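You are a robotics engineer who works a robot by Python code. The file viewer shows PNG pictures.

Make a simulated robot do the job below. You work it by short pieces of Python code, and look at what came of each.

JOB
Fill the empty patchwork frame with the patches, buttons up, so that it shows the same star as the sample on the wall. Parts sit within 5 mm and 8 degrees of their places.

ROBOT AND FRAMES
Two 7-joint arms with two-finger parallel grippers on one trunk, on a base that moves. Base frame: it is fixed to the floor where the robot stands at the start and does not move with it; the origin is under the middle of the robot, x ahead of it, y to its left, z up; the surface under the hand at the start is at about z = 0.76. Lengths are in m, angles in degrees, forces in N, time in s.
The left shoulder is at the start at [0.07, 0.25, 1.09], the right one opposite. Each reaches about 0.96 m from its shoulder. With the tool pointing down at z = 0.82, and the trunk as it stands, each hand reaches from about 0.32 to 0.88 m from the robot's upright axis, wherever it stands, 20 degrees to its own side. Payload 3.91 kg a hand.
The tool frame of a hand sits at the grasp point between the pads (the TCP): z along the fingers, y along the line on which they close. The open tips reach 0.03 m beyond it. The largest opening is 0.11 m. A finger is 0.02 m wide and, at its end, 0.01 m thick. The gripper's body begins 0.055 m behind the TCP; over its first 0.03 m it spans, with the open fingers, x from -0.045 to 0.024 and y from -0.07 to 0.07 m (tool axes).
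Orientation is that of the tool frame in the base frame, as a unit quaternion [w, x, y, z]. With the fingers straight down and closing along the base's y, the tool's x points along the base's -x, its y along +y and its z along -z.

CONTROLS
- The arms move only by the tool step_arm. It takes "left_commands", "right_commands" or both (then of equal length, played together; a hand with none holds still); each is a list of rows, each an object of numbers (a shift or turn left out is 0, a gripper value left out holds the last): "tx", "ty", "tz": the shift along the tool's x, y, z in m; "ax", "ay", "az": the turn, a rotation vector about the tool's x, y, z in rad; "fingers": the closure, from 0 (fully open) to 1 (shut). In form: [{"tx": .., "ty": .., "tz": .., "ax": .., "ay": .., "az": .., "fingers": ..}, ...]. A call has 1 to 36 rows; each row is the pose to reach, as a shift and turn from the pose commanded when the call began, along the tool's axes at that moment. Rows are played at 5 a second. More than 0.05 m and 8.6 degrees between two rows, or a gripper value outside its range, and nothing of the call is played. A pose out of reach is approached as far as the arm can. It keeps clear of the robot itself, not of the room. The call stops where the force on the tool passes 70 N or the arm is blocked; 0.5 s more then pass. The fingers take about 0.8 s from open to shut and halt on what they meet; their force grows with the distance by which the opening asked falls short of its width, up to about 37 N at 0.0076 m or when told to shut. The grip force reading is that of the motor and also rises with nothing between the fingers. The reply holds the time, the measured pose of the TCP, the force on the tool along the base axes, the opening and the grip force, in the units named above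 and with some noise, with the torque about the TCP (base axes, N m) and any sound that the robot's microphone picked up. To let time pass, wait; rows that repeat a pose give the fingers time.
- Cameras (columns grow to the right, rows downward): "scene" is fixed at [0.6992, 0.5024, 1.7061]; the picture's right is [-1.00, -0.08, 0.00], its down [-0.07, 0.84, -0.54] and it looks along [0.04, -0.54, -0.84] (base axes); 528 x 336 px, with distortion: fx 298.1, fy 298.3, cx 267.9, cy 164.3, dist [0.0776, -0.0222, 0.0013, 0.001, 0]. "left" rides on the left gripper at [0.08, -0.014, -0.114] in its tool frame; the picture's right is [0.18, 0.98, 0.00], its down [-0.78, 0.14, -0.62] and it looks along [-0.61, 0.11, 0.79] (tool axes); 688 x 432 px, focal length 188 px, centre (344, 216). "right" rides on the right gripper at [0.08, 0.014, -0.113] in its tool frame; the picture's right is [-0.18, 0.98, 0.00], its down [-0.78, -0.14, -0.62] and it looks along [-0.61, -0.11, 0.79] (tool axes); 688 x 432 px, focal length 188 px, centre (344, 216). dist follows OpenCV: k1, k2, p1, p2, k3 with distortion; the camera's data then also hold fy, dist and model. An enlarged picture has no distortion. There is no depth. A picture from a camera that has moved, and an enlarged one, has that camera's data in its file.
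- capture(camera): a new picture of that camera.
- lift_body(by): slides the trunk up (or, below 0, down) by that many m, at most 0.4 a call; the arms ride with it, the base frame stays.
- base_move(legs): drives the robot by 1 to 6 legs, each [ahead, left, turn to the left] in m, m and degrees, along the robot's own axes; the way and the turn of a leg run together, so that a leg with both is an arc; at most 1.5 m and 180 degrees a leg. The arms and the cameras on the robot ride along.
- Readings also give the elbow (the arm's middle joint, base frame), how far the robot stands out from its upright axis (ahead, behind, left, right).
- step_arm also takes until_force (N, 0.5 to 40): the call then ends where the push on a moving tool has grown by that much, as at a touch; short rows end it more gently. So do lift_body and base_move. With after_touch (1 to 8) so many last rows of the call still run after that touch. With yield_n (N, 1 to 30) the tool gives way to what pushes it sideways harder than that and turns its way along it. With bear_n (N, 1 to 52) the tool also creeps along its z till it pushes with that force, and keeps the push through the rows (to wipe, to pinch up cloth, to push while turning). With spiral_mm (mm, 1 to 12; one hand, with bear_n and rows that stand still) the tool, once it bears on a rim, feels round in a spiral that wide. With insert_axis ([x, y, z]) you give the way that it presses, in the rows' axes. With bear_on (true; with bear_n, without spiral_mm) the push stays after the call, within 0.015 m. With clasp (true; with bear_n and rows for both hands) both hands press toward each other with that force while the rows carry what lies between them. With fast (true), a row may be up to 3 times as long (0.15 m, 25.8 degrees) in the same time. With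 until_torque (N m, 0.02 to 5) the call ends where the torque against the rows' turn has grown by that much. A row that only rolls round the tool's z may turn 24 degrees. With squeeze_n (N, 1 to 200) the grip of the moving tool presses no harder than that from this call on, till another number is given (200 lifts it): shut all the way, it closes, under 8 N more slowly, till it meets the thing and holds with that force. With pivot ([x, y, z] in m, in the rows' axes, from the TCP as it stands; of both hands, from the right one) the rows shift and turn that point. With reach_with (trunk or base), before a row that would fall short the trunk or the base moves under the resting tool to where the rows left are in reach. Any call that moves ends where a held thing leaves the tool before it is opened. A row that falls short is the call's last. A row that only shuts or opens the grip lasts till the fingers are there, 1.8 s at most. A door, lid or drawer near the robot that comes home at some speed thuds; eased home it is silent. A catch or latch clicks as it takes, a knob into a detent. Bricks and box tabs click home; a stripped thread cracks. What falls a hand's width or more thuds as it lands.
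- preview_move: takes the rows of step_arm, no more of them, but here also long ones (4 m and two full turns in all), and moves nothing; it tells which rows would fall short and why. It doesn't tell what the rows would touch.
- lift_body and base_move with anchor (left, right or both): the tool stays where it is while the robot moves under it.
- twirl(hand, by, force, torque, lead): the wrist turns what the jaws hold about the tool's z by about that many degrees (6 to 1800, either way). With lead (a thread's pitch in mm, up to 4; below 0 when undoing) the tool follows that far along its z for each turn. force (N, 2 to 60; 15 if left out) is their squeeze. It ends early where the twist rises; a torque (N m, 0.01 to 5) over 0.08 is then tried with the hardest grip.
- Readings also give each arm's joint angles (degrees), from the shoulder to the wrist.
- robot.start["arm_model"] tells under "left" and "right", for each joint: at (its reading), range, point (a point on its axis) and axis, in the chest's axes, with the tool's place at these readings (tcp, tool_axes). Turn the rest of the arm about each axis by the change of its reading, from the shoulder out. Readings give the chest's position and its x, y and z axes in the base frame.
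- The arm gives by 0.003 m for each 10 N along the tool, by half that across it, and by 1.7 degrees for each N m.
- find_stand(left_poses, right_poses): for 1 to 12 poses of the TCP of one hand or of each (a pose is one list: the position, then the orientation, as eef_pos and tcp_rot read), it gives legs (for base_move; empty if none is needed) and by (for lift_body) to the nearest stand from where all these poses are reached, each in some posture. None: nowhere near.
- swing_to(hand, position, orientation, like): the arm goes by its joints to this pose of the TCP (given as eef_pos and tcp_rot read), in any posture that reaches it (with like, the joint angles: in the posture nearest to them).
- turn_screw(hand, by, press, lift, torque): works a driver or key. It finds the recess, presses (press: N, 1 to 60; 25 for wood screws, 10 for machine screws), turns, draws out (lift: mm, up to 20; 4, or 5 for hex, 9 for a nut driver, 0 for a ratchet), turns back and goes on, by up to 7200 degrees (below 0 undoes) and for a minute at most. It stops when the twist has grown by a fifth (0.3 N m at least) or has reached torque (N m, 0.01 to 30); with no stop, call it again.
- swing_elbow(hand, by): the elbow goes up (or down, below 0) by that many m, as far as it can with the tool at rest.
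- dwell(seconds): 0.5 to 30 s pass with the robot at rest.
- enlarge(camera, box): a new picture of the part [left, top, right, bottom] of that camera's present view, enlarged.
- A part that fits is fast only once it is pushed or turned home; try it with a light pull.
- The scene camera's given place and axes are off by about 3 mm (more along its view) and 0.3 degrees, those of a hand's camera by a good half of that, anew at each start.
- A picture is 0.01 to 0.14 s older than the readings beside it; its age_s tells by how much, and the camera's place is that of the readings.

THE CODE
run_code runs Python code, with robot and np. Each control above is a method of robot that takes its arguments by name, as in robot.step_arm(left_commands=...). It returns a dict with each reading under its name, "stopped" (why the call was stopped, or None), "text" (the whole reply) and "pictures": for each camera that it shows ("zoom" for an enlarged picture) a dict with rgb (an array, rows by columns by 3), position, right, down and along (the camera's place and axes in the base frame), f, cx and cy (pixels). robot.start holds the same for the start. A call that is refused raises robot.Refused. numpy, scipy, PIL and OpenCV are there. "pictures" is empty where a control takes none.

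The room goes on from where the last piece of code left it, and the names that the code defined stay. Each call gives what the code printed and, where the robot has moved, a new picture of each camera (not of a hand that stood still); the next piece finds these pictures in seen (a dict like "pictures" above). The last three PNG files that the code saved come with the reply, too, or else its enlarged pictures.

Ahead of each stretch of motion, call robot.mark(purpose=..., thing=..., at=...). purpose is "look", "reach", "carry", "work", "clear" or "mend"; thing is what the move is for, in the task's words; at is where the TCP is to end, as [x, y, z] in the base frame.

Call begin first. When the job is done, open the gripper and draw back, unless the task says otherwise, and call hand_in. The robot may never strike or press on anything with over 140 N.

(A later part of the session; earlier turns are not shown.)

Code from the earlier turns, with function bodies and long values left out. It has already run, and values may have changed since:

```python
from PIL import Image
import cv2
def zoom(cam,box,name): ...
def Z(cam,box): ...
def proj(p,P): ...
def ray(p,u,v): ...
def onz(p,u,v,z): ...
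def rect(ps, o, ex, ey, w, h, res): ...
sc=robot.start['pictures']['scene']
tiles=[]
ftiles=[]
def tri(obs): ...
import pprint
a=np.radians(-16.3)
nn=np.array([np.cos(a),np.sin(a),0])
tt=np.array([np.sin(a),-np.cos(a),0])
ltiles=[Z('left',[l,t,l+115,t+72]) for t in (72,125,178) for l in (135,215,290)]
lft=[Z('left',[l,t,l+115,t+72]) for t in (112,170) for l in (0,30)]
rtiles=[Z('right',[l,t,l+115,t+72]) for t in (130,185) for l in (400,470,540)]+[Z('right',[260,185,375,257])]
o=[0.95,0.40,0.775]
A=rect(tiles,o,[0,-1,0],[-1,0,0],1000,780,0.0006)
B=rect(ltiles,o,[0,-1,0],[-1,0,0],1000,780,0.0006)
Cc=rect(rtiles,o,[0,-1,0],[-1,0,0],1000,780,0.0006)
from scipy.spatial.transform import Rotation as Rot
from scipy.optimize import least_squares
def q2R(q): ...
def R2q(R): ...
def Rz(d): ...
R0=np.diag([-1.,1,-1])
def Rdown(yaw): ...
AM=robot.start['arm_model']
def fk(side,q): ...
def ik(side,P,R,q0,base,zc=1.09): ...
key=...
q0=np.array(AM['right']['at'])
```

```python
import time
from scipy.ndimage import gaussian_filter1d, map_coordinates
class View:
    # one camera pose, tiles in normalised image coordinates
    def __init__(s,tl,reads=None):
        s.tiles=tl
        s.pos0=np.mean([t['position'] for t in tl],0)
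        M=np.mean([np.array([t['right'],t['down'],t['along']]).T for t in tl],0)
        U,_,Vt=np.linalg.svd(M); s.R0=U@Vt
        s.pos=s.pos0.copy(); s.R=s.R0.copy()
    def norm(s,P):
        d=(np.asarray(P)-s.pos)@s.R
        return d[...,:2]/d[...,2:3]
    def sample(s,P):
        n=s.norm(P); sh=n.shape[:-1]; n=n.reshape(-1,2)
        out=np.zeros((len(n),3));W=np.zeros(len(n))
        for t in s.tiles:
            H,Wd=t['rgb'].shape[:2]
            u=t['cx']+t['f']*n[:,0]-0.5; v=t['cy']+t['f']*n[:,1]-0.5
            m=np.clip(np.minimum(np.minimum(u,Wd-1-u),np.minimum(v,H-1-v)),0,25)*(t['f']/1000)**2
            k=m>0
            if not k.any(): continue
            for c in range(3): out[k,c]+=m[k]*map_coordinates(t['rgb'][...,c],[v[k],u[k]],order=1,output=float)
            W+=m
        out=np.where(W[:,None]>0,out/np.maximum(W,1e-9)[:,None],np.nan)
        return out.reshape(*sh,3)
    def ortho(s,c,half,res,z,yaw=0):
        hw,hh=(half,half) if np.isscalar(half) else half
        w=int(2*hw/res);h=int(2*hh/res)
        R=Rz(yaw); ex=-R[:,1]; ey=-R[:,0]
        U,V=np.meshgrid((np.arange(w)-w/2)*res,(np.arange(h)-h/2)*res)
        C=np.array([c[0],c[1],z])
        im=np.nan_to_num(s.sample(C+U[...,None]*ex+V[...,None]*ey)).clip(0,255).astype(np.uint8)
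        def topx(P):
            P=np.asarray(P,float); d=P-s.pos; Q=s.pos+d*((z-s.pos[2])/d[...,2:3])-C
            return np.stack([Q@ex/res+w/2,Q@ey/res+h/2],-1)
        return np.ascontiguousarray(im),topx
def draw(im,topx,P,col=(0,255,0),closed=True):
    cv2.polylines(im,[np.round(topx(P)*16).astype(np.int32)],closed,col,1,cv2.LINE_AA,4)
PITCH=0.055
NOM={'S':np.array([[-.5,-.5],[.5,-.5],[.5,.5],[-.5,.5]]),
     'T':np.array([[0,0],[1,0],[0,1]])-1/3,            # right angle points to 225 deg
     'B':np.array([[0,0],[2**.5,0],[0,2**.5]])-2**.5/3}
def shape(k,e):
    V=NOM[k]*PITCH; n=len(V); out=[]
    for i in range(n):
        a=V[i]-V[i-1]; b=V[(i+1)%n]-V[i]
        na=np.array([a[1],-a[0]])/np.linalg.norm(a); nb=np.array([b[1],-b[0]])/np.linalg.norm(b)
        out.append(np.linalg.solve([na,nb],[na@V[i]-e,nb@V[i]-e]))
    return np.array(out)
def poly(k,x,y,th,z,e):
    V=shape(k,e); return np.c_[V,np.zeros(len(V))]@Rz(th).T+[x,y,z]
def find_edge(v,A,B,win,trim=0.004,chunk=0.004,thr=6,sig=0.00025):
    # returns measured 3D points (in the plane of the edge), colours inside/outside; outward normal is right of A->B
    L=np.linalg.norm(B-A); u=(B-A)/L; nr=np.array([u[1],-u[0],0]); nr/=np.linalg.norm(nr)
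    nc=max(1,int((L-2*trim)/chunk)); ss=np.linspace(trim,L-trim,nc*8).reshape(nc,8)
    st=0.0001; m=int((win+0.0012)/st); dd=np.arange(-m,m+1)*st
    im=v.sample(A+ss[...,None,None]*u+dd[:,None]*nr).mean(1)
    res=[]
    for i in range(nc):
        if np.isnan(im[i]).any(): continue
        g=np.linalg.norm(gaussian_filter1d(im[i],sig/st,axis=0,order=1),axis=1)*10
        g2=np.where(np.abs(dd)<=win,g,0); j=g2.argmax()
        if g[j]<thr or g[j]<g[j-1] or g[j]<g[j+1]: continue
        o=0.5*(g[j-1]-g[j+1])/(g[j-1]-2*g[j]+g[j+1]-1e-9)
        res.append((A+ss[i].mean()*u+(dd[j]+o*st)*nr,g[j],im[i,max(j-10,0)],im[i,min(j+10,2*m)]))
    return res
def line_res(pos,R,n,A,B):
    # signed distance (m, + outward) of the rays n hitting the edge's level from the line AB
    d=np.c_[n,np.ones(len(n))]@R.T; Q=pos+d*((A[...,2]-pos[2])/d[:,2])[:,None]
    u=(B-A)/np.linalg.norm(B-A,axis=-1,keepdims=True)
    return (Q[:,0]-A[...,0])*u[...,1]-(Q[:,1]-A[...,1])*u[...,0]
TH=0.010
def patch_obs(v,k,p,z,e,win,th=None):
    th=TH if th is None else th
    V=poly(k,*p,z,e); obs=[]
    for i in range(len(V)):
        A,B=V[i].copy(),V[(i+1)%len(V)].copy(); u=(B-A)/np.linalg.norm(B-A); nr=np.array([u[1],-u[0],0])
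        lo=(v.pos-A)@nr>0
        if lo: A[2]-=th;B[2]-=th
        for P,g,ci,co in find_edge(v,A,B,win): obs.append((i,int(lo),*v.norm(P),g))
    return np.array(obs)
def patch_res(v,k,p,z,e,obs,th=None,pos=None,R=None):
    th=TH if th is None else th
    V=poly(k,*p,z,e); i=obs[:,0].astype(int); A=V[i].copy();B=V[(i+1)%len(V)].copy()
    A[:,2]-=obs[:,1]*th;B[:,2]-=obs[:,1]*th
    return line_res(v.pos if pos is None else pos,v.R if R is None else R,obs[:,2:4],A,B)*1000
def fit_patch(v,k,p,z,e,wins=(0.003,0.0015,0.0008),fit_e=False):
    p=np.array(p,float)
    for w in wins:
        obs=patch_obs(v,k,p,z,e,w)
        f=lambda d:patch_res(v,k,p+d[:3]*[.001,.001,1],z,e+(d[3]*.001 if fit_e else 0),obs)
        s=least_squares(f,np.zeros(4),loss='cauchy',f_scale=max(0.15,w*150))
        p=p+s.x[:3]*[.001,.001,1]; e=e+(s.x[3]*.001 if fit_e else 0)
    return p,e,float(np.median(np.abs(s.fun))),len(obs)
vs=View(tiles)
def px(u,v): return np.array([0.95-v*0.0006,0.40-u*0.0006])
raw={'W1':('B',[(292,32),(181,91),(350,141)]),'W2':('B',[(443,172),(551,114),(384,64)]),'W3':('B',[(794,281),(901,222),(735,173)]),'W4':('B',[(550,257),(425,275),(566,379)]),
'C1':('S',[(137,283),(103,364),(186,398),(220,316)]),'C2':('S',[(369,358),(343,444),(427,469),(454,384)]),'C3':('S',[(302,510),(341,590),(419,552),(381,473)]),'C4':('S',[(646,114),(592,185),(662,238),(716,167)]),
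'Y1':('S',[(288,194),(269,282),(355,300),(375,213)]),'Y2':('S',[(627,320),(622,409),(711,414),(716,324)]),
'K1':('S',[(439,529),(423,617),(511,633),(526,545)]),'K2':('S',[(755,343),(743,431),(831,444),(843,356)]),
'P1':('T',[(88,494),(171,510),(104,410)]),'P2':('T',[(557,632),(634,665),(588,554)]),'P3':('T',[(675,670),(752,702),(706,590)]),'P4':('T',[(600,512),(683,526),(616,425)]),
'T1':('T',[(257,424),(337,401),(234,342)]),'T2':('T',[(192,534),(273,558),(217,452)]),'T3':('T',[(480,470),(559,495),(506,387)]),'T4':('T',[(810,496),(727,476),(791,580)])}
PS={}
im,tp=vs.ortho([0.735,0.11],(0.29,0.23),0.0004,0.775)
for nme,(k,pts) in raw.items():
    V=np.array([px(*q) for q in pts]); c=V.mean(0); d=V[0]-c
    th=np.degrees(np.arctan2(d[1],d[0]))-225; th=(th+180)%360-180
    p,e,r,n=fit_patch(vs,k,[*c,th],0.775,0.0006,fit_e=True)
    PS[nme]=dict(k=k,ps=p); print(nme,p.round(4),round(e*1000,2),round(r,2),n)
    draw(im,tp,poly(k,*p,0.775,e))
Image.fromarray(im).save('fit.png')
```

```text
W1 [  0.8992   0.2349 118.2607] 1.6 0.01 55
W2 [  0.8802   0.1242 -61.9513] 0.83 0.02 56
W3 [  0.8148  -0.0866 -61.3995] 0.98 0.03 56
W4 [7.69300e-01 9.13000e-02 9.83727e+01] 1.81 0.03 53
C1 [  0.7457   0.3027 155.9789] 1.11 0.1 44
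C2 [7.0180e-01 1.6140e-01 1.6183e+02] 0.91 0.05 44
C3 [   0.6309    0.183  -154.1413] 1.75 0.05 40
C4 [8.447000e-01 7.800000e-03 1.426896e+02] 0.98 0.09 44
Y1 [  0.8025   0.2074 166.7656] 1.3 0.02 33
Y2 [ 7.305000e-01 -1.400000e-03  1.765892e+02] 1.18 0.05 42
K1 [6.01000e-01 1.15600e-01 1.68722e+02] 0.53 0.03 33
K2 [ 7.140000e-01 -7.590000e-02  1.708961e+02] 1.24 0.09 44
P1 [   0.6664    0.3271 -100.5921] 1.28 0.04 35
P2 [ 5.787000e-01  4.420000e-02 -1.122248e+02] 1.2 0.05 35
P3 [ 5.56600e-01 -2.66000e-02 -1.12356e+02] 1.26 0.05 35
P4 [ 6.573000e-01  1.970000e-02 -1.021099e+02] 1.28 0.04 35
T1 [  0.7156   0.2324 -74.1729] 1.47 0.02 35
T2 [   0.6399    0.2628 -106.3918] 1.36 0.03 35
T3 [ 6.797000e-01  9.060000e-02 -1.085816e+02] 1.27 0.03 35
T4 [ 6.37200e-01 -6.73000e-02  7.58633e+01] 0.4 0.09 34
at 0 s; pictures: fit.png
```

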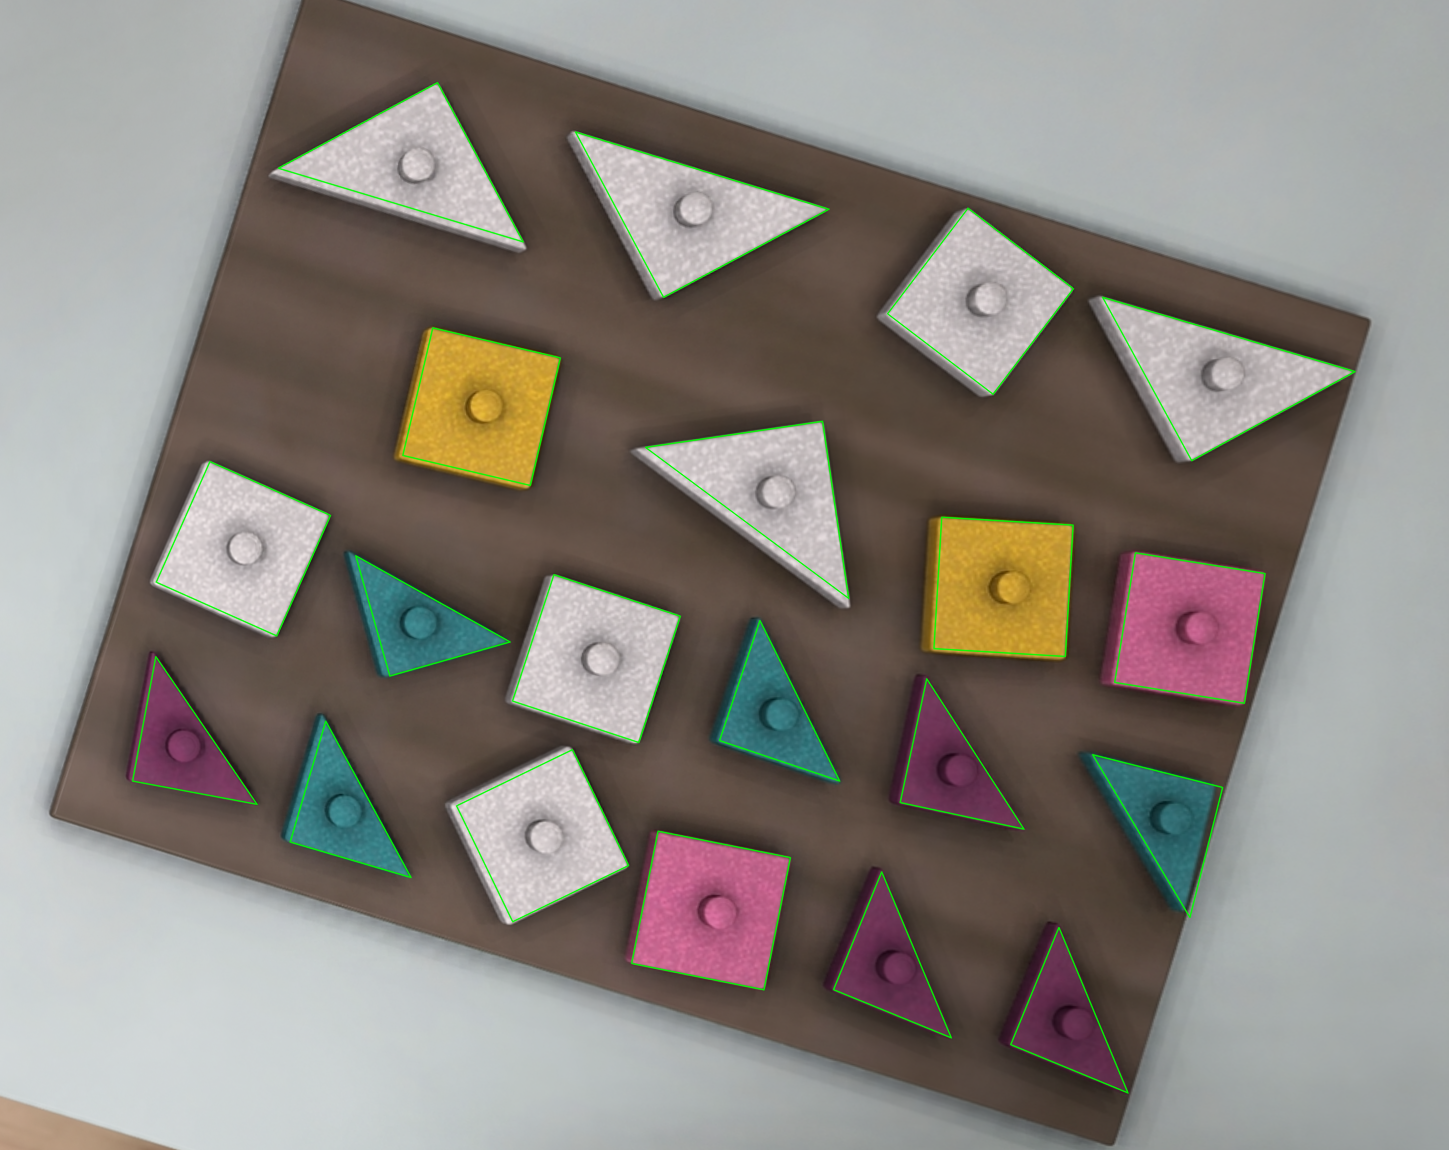

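```python
def joint(v,names,z,e,th,key='ps',wins=(0.002,0.0012,0.0007)):
    for w in wins:
        O={n:patch_obs(v,PS[n]['k'],PS[n][key],z,e,w,th) for n in names}
        def f(d): return np.concatenate([patch_res(v,PS[n]['k'],PS[n][key]+d[2+3*i:5+3*i]*[.001,.001,1],z,e+d[0]*.001,O[n],th+d[1]*.001) for i,n in enumerate(names)])
        s=least_squares(f,np.zeros(2+3*len(names)),loss='cauchy',f_scale=0.2)
        e+=s.x[0]*.001; th+=s.x[1]*.001
        for i,n in enumerate(names): PS[n][key]=PS[n][key]+s.x[2+3*i:5+3*i]*[.001,.001,1]
        print('e',e,'th',th,np.median(abs(s.fun)))
    return e,th
PS['T4']['ps'][:2]+=[0,0.0012]
E,TH=joint(vs,list(PS),0.775,0.0009,0.008)
for n in PS:
    p,e,r,m=fit_patch(vs,PS[n]['k'],PS[n]['ps'],0.775,E,wins=(0.0008,),fit_e=True); print(n,PS[n]['ps'].round(4).tolist(),round(e*1000,2),round(r,2),m)
vf=View(ftiles)
def fpx(u,v): return np.array([0.95-v*0.0004,-0.18-u*0.0004,0.775])
inn=np.array([fpx(283,191),fpx(170,733),fpx(711,843),fpx(823,302)])
out=np.array([fpx(245,134),fpx(113,771),fpx(748,900),fpx(880,264)])
print(inn.mean(0),out.mean(0),[np.linalg.norm(inn[i]-inn[i-1]).round(4) for i in range(4)],[np.linalg.norm(out[i]-out[i-1]).round(4) for i in range(4)])
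print([np.degrees(np.arctan2(*(out[i]-out[i-1])[1::-1])).round(2) for i in range(4)])
i1,_=View(lft).ortho([0.75,-0.37],0.18,0.0005,0.775); i2,_=View(rtiles[-1:]).ortho([0.75,-0.37],0.18,0.0005,0.775)
Image.fromarray(np.hstack([i1,i2])).save('f2.png')
```

```text
e 0.0012667211953274178 th 0.010168152350859978 0.07760203306665442
e 0.0012700358092928212 th 0.01024645948018746 0.06880113153447803
e 0.001327985297605527 th 0.01052577703030618 0.07218342903466887
W1 [0.8998, 0.2355, 118.2558] 0.4 0.01 39
W2 [0.8803, 0.1229, -61.9412] 0.11 0.03 39
W3 [0.8149, -0.0874, -61.4044] 1.07 0.03 55
W4 [0.7703, 0.0918, 98.3761] 1.51 0.03 39
C1 [0.7455, 0.3027, 155.982] 1.14 0.1 44
C2 [0.7021, 0.161, 161.8877] 1.01 0.03 36
C3 [0.6309, 0.1823, -154.1879] 1.5 0.03 33
C4 [0.8445, 0.0074, 142.6686] 1.07 0.11 44
Y1 [0.8026, 0.2073, 166.78] 1.33 0.02 34
Y2 [0.7306, -0.0015, 176.5704] 1.34 0.03 33
K1 [0.6017, 0.1148, 168.67] 1.19 0.03 33
K2 [0.7139, -0.0761, 170.8817] 1.43 0.06 44
P1 [0.6664, 0.327, -100.5934] 1.31 0.04 35
P2 [0.5786, 0.0441, -112.2441] 1.28 0.04 35
P3 [0.5565, -0.0267, -112.3468] 1.36 0.05 35
P4 [0.6572, 0.0195, -102.085] 1.36 0.04 35
T1 [0.7156, 0.2323, -74.1101] 1.52 0.02 35
T2 [0.6398, 0.2628, -106.3857] 1.39 0.03 35
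T3 [0.6796, 0.0904, -108.5814] 1.35 0.03 35
T4 [0.6386, -0.0656, 75.9494] 1.35 0.07 35
[ 0.7431 -0.3787  0.775 ] [ 0.7431 -0.3786  0.775 ] [np.float64(0.2205), np.float64(0.2215), np.float64(0.2208), np.float64(0.221)] [np.float64(0.2593), np.float64(0.2602), np.float64(0.2592), np.float64(0.2598)]
[np.float64(78.43), np.float64(168.29), np.float64(-101.48), np.float64(-11.73)]
at 0 s; pictures: f2.png
```

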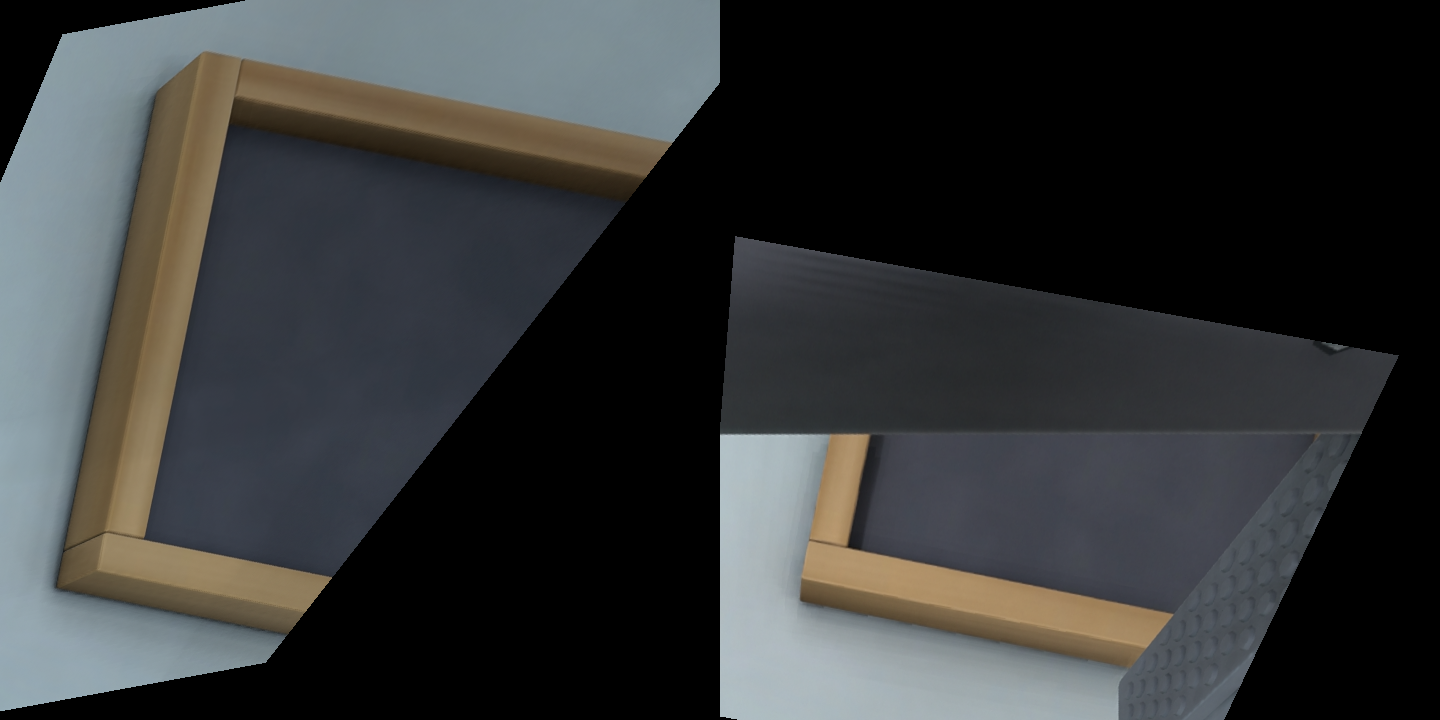

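```python
v0=View(rtiles); v0.tcp=(np.array(robot.start['right_eef_pos']),q2R(robot.start['right_tcp_rot']))
print(np.array([t['position'] for t in rtiles]).round(5), np.array([t['along'] for t in rtiles]).round(5))
robot.mark(purpose='reach',thing='patches on the tray',at=[0.63,0.0,1.02])
r=robot.base_move(legs=[[0.18,0.22,0]])
print(r['text'])
```

```text
[[ 0.3689 -0.209   1.1353]
 [ 0.3689 -0.209   1.1353]
 [ 0.3689 -0.209   1.1353]
 [ 0.3689 -0.209   1.1353]
 [ 0.3689 -0.209   1.1353]
 [ 0.3689 -0.209   1.1353]
 [ 0.3689 -0.209   1.1353]] [[ 0.6055 -0.1102 -0.7881]
 [ 0.6055 -0.1102 -0.7881]
 [ 0.6055 -0.1102 -0.7881]
 [ 0.6055 -0.1102 -0.7881]
 [ 0.6055 -0.1102 -0.7881]
 [ 0.6055 -0.1102 -0.7881]
 [ 0.6055 -0.1102 -0.7881]]
time_s: 2.3
left_eef_pos: [0.6907, 0.5033, 1.0352]
left_tcp_rot: [-0.001, 0.0, 1.0, 0.001]
left_wrist_force: [-1.2, 0.5, 0.3]
left_wrist_torque: [-0.02, 0.04, -0.01]
left_grip_width: 0.1098
left_grasp_force: 0.1
left_joint angles: [82.6, 53.2, -58.5, 112.9, 96.1, -115.2, 59.9]
left_elbow: [0.5002, 0.7811, 1.0668]
right_eef_pos: [0.6289, -0.0001, 1.0208]
right_tcp_rot: [-0.001, 0.0, 1.0, -0.001]
right_wrist_force: [-0.9, 0.0, -0.5]
right_wrist_torque: [0.01, 0.02, -0.03]
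right_grip_width: 0.11
right_grasp_force: 0.1
right_joint angles: [79.9, 48.8, -56.3, 124.3, -80.4, 115.2, -104.4]
right_elbow: [0.5235, -0.3191, 1.0533]
trunk travel left (down, up): [-0.525, 0.415]
robot x, y, heading: [0.1816, 0.2197, -0.0]
stands out: [0.567, 0.29, 0.645, 0.621]
chest position: [0.1825, 0.2224, 1.09]
chest axes: [[1.0, -0.0002, -0.004], [0.0002, 1.0, -0.0006], [0.004, 0.0006, 1.0]]
at 2 s; pictures: scene, right, left
```

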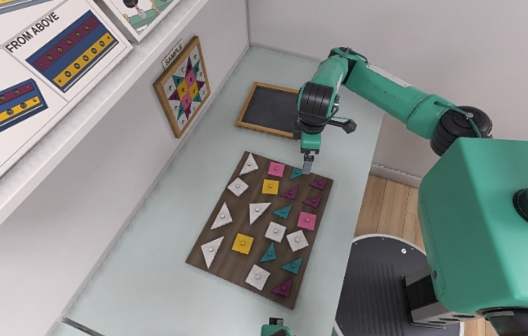

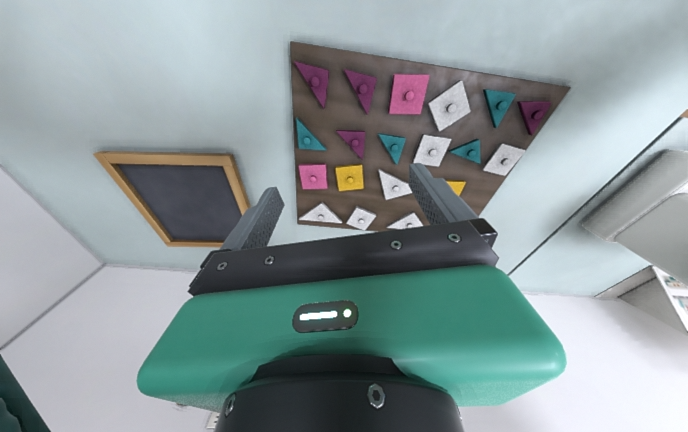

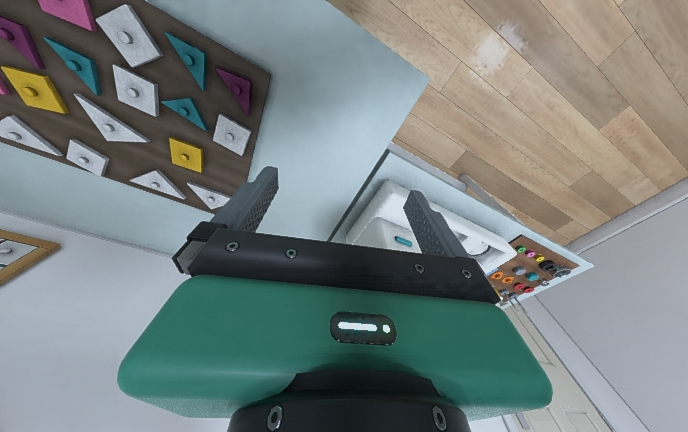

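```python
def grab(cam,l,t,rr,b,zoomf=5):
    w=688/zoomf;h=432/zoomf
    l=max(0,l);t=max(0,t);rr=min(688,rr);b=min(432,b)
    nx=max(1,int(np.ceil((rr-l-w)/(w-8)))+1); ny=max(1,int(np.ceil((b-t-h)/(h-8)))+1)
    xs=np.linspace(l,max(l,rr-w),nx); ys=np.linspace(t,max(t,b-h),ny)
    return View([Z(cam,[int(min(x,688-w)),int(min(y,432-h)),int(min(x,688-w))+int(w),int(min(y,432-h))+int(h)]) for y in ys for x in xs])
t0=time.time()
v1=grab('right',85,35,580,255,6); print(len(v1.tiles),time.time()-t0)
v1.tcp=(np.array(r['right_eef_pos']),q2R(r['right_tcp_rot']))
vl1=grab('left',0,0,280,220,6)
print(v1.pos,v1.R)
im,tp=v1.ortho([0.735,0.11],(0.29,0.23),0.0004,0.775)
for n in PS: draw(im,tp,poly(PS[n]['k'],*(PS[n]['ps']+[0,-0.006,0]),0.775,E))
Image.fromarray(im).save('fit.png')
im,tp=v1.ortho([0.743,-0.385],0.16,0.0004,0.775);Image.fromarray(im).save('f2.png')
```

```text
20 14.520768880844116
[0.5487 0.0143 1.1351] [[ 0.17849965  0.77711753  0.60351158]
 [ 0.98393678 -0.13941453 -0.11149892]
 [-0.00250948  0.61371976 -0.78951996]]
at 2 s; pictures: fit.png, f2.png
```

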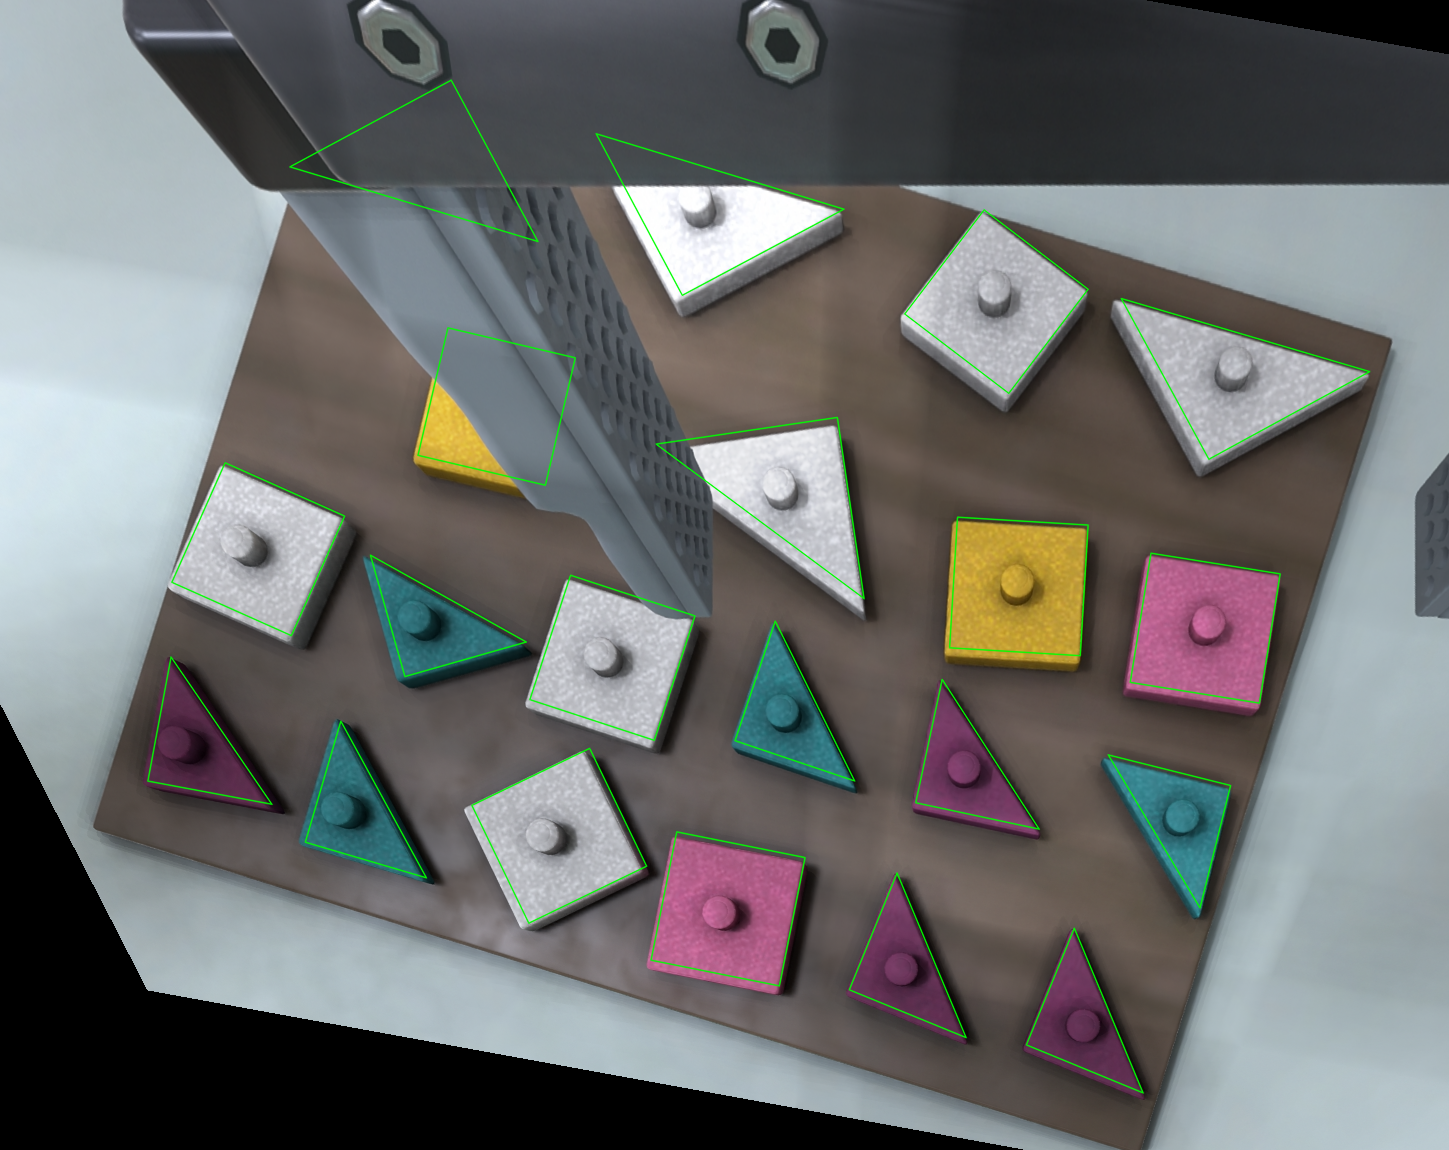

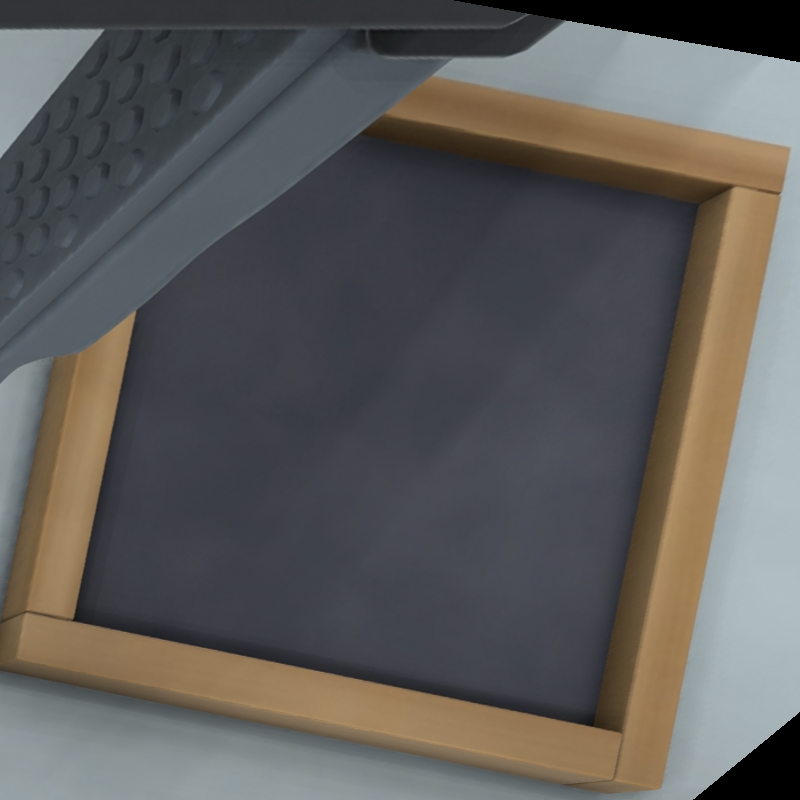

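```python
from matplotlib.path import Path as MPath
```

```text
Traceback (most recent call last):
  File "code12", line 1, in <module>
    from matplotlib.path import Path as MPath
ModuleNotFoundError: No module named 'matplotlib'
at 2 s; pictures: none, as the robot has not moved
```

```python
CAMR_P=v1.tcp[1].T@(v1.pos0-v1.tcp[0]); CAMR_R=v1.tcp[1].T@v1.R0
print(CAMR_P,v0.tcp[1].T@(v0.pos0-v0.tcp[0])); print(CAMR_R)
def finger_hull(w,sg,pad=0.0):
    pts=[]
    for z,hx,ty in [(0.030,0.010,0.010),(0.002,0.013,0.018),(-0.055,0.02,0.03)]:
        for x in (-hx-pad,hx+pad):
            for y in (w/2-pad,w/2+ty+pad): pts.append([x,sg*y,z+pad])
    return np.array(pts)
p=Z('right',[200,150,500,290]); im=p['rgb'].copy()
for sg in (-1,1):
    H=finger_hull(0.11,sg)@v1.tcp[1].T+v1.tcp[0]
    q=proj(p,H)-0.5
    for a,b in [(0,1),(1,3),(3,2),(2,0),(0,4),(1,5),(2,6),(3,7),(4,8),(5,9),(6,10),(7,11)]:
        cv2.line(im,tuple(np.round(q[a]*16).astype(int)),tuple(np.round(q[b]*16).astype(int)),(255,0,0),1,cv2.LINE_AA,4)
Image.fromarray(im).resize((1376,864)).save('fing.png')
```

```text
[ 0.08042847  0.01417153 -0.11416794] [ 0.08062884  0.0141     -0.11433897]
[[-1.78502343e-01 -7.75888814e-01 -6.05089632e-01]
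 [ 9.83939469e-01 -1.40643245e-01 -1.09920872e-01]
 [ 1.84605444e-04 -6.14992704e-01  7.88532776e-01]]
at 2 s; pictures: fing.png
```

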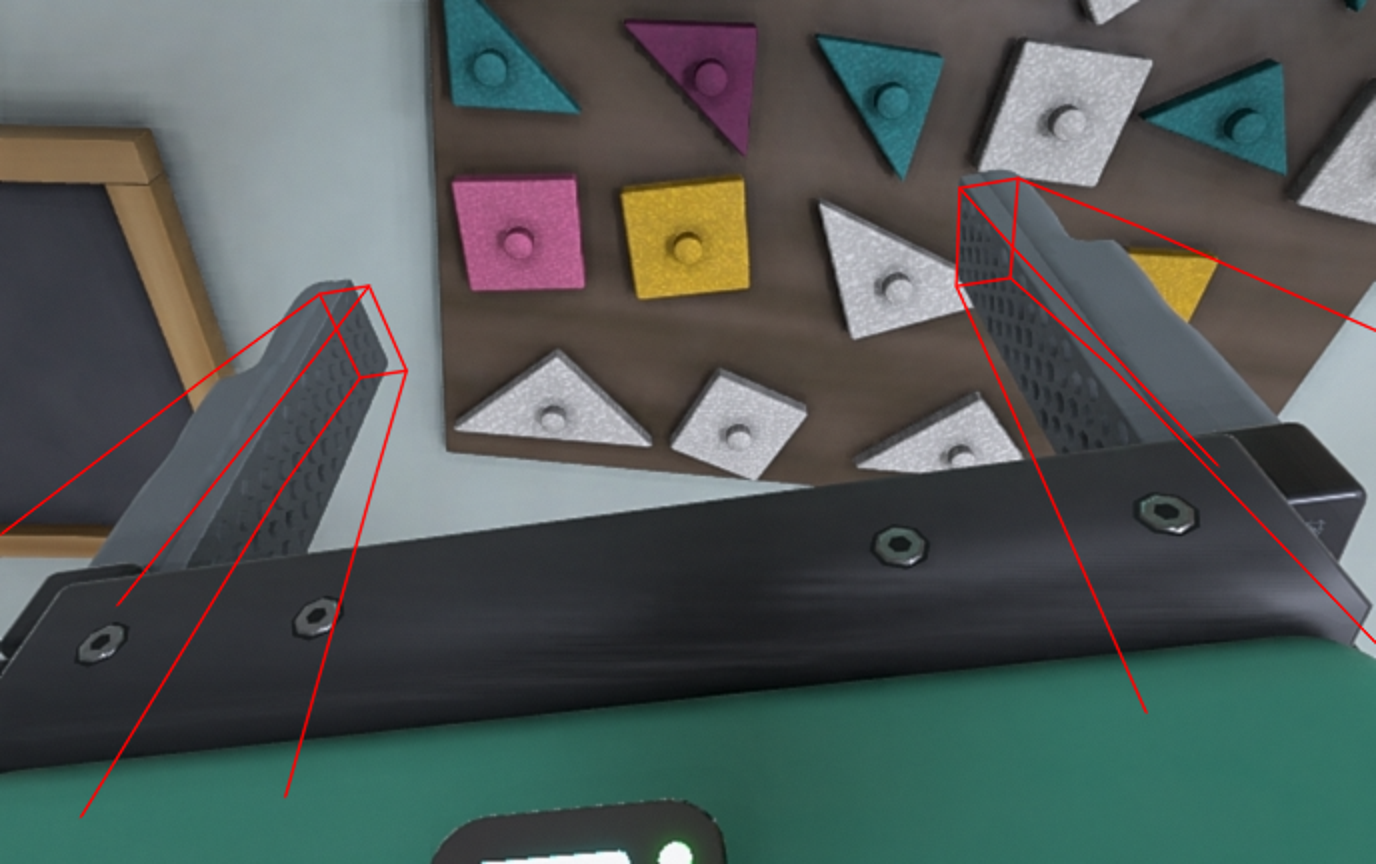

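```python
from scipy.spatial import ConvexHull
def in_hull(pts2,q):
    h=ConvexHull(pts2).equations
    return (q@h[:,:2].T+h[:,2]).max(1)<0
def visible(v,n):
    # n: normalised image coords; False where the gripper hides the view
    n=np.atleast_2d(n)
    if v.cam=='scene': return np.ones(len(n),bool)
    n=n.copy()
    if v.cam=='left': n[:,0]*=-1
    u=344+187.7*n[:,0]; vv=216+187.7*n[:,1]
    ok=vv<(252-(u-300)*0.125-12)
    for sg in (-1,1):
        H=finger_hull(v.w,sg,0.0015); H=np.vstack([H+[0.001,-0.002,0],H+[0.001,-0.002+sg*0.002,0]])
        d=(H-CAMR_P)@CAMR_R
        ok&=~in_hull(d[:,:2]/d[:,2:],n)
    return ok
vs=View(tiles+ftiles); vs.cam='scene'
vl0=View(ltiles+lft)
for v,c in [(v0,'right'),(v1,'right'),(vl0,'left'),(vl1,'left')]: v.cam=c; v.w=0.11
G=dict(z=0.7755,e=0.001,th=0.010,r=0.0005,fx=0.7431,fy=-0.3855,fa=-11.6,fz=0.776,fi=0.1105,fo=0.130,fd=0.011,fh=0.016)
for n in PS: PS[n]['p']=PS[n]['ps']+[-0.001,-0.005,0]
def setpose(v,d,dv=np.zeros(6)):
    # d: mount error in camera axes (mm, mrad); dv: this view's own error, base axes about the work
    v.pos=v.pos0+v.R0@d[:3]*.001+dv[:3]*.001
    v.R=Rot.from_rotvec(dv[3:]*.001).as_matrix()@v.R0@Rot.from_rotvec(d[3:]*.001).as_matrix()
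def sil_res(v,n,A,B,lo,r):
    # bevel pulls the silhouette in
    u=(B-A)/np.linalg.norm(B-A,axis=-1,keepdims=True); d=v.pos-A
    h=np.abs(d[:,0]*u[:,1]-d[:,1]*u[:,0]); al=np.arctan2(h,d[:,2])
    return (line_res(v.pos,v.R,n,A,B)+r*(1-(1-np.sin(al))/np.cos(al)))*1000
def p_obs(v,k,p,z,win,maskf=None):
    o=patch_obs(v,k,p,z,G['e']+0.0002,win,G['th'])
    if len(o)==0: return np.zeros((0,5))
    return o[visible(v,o[:,2:4])]
def p_res(v,k,p,z,o,g):
    V=poly(k,*p,z,g['e']); i=o[:,0].astype(int); A=V[i].copy();B=V[(i+1)%len(V)].copy()
    A[:,2]-=o[:,1]*g['th'];B[:,2]-=o[:,1]*g['th']
    return sil_res(v,o[:,2:4],A,B,o[:,1],g['r'])
def frame_lines(g):
    # 16 lines: outer top, outer bottom, inner top, inner bottom; outward normal is away from the wood
    sq=np.array([[-1,-1,0],[1,-1,0],[1,1,0],[-1,1,0.]])@Rz(g['fa']).T; c=np.array([g['fx'],g['fy'],g['fz']]); L=[]
    for h,dz,rev in [(g['fo'],0,0),(g['fo'],g['fh'],0),(g['fi'],0,1),(g['fi'],g['fd'],1)]:
        V=sq*h+c-[0,0,dz]
        for i in range(4): L.append((V[i],V[(i+1)%4])[::-1 if rev else 1])
    return np.array(L)
def f_obs(v,win,inner_low=True,outer_low=True):
    L=frame_lines(G); o=[]
    for j in list(range(4))+list(range(8,12)):
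        A,B=L[j]; u=(B-A)/np.linalg.norm(B-A); lo=(v.pos-A)@np.array([u[1],-u[0],0])>0
        if lo and not (inner_low if j>=8 else outer_low): continue
        jj=j+4*int(lo)
        for P,g,ci,co in find_edge(v,*L[jj],win,trim=0.015,chunk=0.008): o.append((jj,int(lo),*v.norm(P),g))
    o=np.array(o).reshape(-1,5)
    return o[visible(v,o[:,2:4])] if len(o) else o
def f_res(v,o,g):
    L=frame_lines(g)[o[:,0].astype(int)]
    return sil_res(v,o[:,2:4],L[:,0],L[:,1],o[:,1],0.0005*(1-o[:,1]))
MOUNT={c:np.zeros(6) for c in ('scene','left','right')}
SIG={'scene':[3,3,5,5,5,5],'left':[1.7,1.7,2.5,3,3,3],'right':[1.7,1.7,2.5,3,3,3]}
VIEWS=[vs,v0,v1,vl0,vl1]
for v in VIEWS: v.dv=np.zeros(6); v.names=list(PS); v.useframe=True
def own_align(v,wins=(0.006,0.003,0.0015)):
    # coarse pose of one view against the present model
    base=(v.pos.copy(),v.R.copy()); d=np.zeros(6)
    def app(d):
        v.pos=base[0]+d[:3]*.001; v.R=Rot.from_rotvec(d[3:]*.001).as_matrix()@base[1]
    for w in wins:
        O={n:p_obs(v,PS[n]['k'],PS[n]['p'],G['z'],w) for n in v.names}; F=f_obs(v,w) if v.useframe else np.zeros((0,5))
        def f(d):
            app(d); return np.concatenate([p_res(v,PS[n]['k'],PS[n]['p'],G['z'],O[n],G) for n in O]+[f_res(v,F,G),d/[5,5,5,8,8,8]*0.3])
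        s=least_squares(f,d,loss='cauchy',f_scale=w*150); d=s.x; app(d)
    return d.round(2),np.median(abs(s.fun)).round(3),len(s.fun)
vs.pos=vs.pos0+[-0.001,-0.005,0]
for v in VIEWS: print(v.cam,own_align(v))
```

```text
scene (array([-2.51,  3.09, -0.84, -3.38, -2.52,  0.24]), np.float64(0.221), 955)
right (array([-0.5 ,  0.66,  3.62, -5.57,  2.74, -0.51]), np.float64(0.289), 260)
right (array([-0.38,  0.19, -1.49, -0.19, -3.23,  0.6 ]), np.float64(0.309), 731)
left (array([-3.73, -0.16, -7.5 , -0.31, -8.47, -1.03]), np.float64(0.392), 436)
left (array([-1.38, -2.9 , -3.7 ,  6.09, -4.12,  2.3 ]), np.float64(0.289), 574)
at 2 s; pictures: none, as the robot has not moved
```

```python
GK=['z','e','th','r','fx','fy','fa','fz','fi','fo','fd','fh']
def collect(v,w):
    v.O={n:p_obs(v,PS[n]['k'],PS[n]['p'],G['z'],w) for n in v.names}
    v.O={n:o for n,o in v.O.items() if len(o)}
    v.F=f_obs(v,w) if v.useframe else np.zeros((0,5))
def BA(views,wins,own=(0.25,0.6),fs=0.15,recollect=None):
    names=list(PS); cams=list(MOUNT)
    for w in wins:
        for v in (views if recollect is None else recollect): collect(v,w)
        sc_=np.array([1 if k=='fa' else .001 for k in GK])
        x0=np.r_[np.array([G[k] for k in GK])/sc_,np.concatenate([PS[n]['p']/[.001,.001,1] for n in names]),np.concatenate([MOUNT[c] for c in cams]),np.concatenate([v.dv for v in views])]
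        a=len(GK); b=a+3*len(names); c=b+6*len(cams)
        def unpack(x):
            g=dict(zip(GK,x[:a]*sc_)); P={n:x[a+3*i:a+3*i+3]*[.001,.001,1] for i,n in enumerate(names)}
            M={cc:x[b+6*i:b+6*i+6] for i,cc in enumerate(cams)}
            for i,v in enumerate(views): v.dv=x[c+6*i:c+6*i+6].copy(); setpose(v,M[v.cam],v.dv)
            return g,P,M
        def data(x):
            g,P,M=unpack(x); out=[]
            for v in views:
                rr=[p_res(v,PS[n]['k'],P[n],g['z'],o,g) for n,o in v.O.items()]+[f_res(v,v.F,g)]
                rr=np.concatenate(rr); v.rms=np.median(abs(rr)); out.append(rr*(0.6 if v.cam=='scene' else 1))
            return np.concatenate(out),g,M
        def f(x):
            d,g,M=data(x); s=max(fs,w*150)
            d=np.sign(d)*s*np.sqrt(np.log1p((d/s)**2))/0.3
            pr=[M[cc]/SIG[cc] for cc in cams]+[v.dv/np.repeat(own,3) for v in views]+[[(g['r']-0.0005)/0.0005]]
            return np.concatenate([d]+pr)
        s=least_squares(f,x0,max_nfev=12,diff_step=None,x_scale=1.0)
        g,P,M=unpack(s.x); data(s.x); G.update(g); MOUNT.update({k:m.copy() for k,m in M.items()})
        for n in names: PS[n]['p']=P[n]
        print(w,{k:round(float(G[k]),5) for k in GK},[round(float(v.rms),3) for v in views])
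    for k in MOUNT: print(k,MOUNT[k].round(2))
    for v in views: print(v.cam,v.dv.round(2))
t0=time.time()
BA(VIEWS,(0.002,0.0015,0.001,0.0007))
print(time.time()-t0)
im,tp=v1.ortho([0.735,0.11],(0.29,0.23),0.0004,G['z'])
for n in PS: draw(im,tp,poly(PS[n]['k'],*PS[n]['p'],G['z'],G['e']))
Image.fromarray(im).save('fit.png')
```

```text
0.002 {'z': 0.77902, 'e': 0.00081, 'th': 0.00861, 'r': 0.0003, 'fx': 0.74254, 'fy': -0.37909, 'fa': -11.35519, 'fz': 0.7798, 'fi': 0.11089, 'fo': 0.12945, 'fd': 0.01022, 'fh': 0.01701} [0.151, 0.11, 0.122, 0.109, 0.069]
0.0015 {'z': 0.77895, 'e': 0.00073, 'th': 0.00862, 'r': 0.00045, 'fx': 0.74238, 'fy': -0.37913, 'fa': -11.3789, 'fz': 0.77952, 'fi': 0.11073, 'fo': 0.12953, 'fd': 0.01002, 'fh': 0.01684} [0.123, 0.103, 0.085, 0.078, 0.054]
0.001 {'z': 0.77877, 'e': 0.00064, 'th': 0.00873, 'r': 0.00068, 'fx': 0.74228, 'fy': -0.37951, 'fa': -11.37841, 'fz': 0.77935, 'fi': 0.11077, 'fo': 0.12962, 'fd': 0.01, 'fh': 0.0168} [0.089, 0.072, 0.063, 0.073, 0.047]
0.0007 {'z': 0.7788, 'e': 0.00063, 'th': 0.00876, 'r': 0.00072, 'fx': 0.74226, 'fy': -0.37942, 'fa': -11.37524, 'fz': 0.77939, 'fi': 0.11075, 'fo': 0.12959, 'fd': 0.01, 'fh': 0.0168} [0.082, 0.075, 0.063, 0.069, 0.048]
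scene [ 0.26 -3.7   1.24  0.27  0.95 -2.96]
left [-0.37 -1.61  0.83 -1.14  4.07  0.89]
right [ 1.77  1.   -0.45 -1.03  3.62 -0.5 ]
scene [ 0.   -0.02  0.01 -0.01  0.03  0.03]
right [ 0.19  0.27 -0.21 -0.18  0.11 -0.  ]
right [-0.17 -0.24  0.22  0.28 -0.17  0.11]
left [-0.14  0.03  0.02  0.36  0.61 -0.11]
left [ 0.12 -0.04 -0.04 -0.21 -0.62  0.18]
245.5614664554596
at 2 s; pictures: fit.png
```

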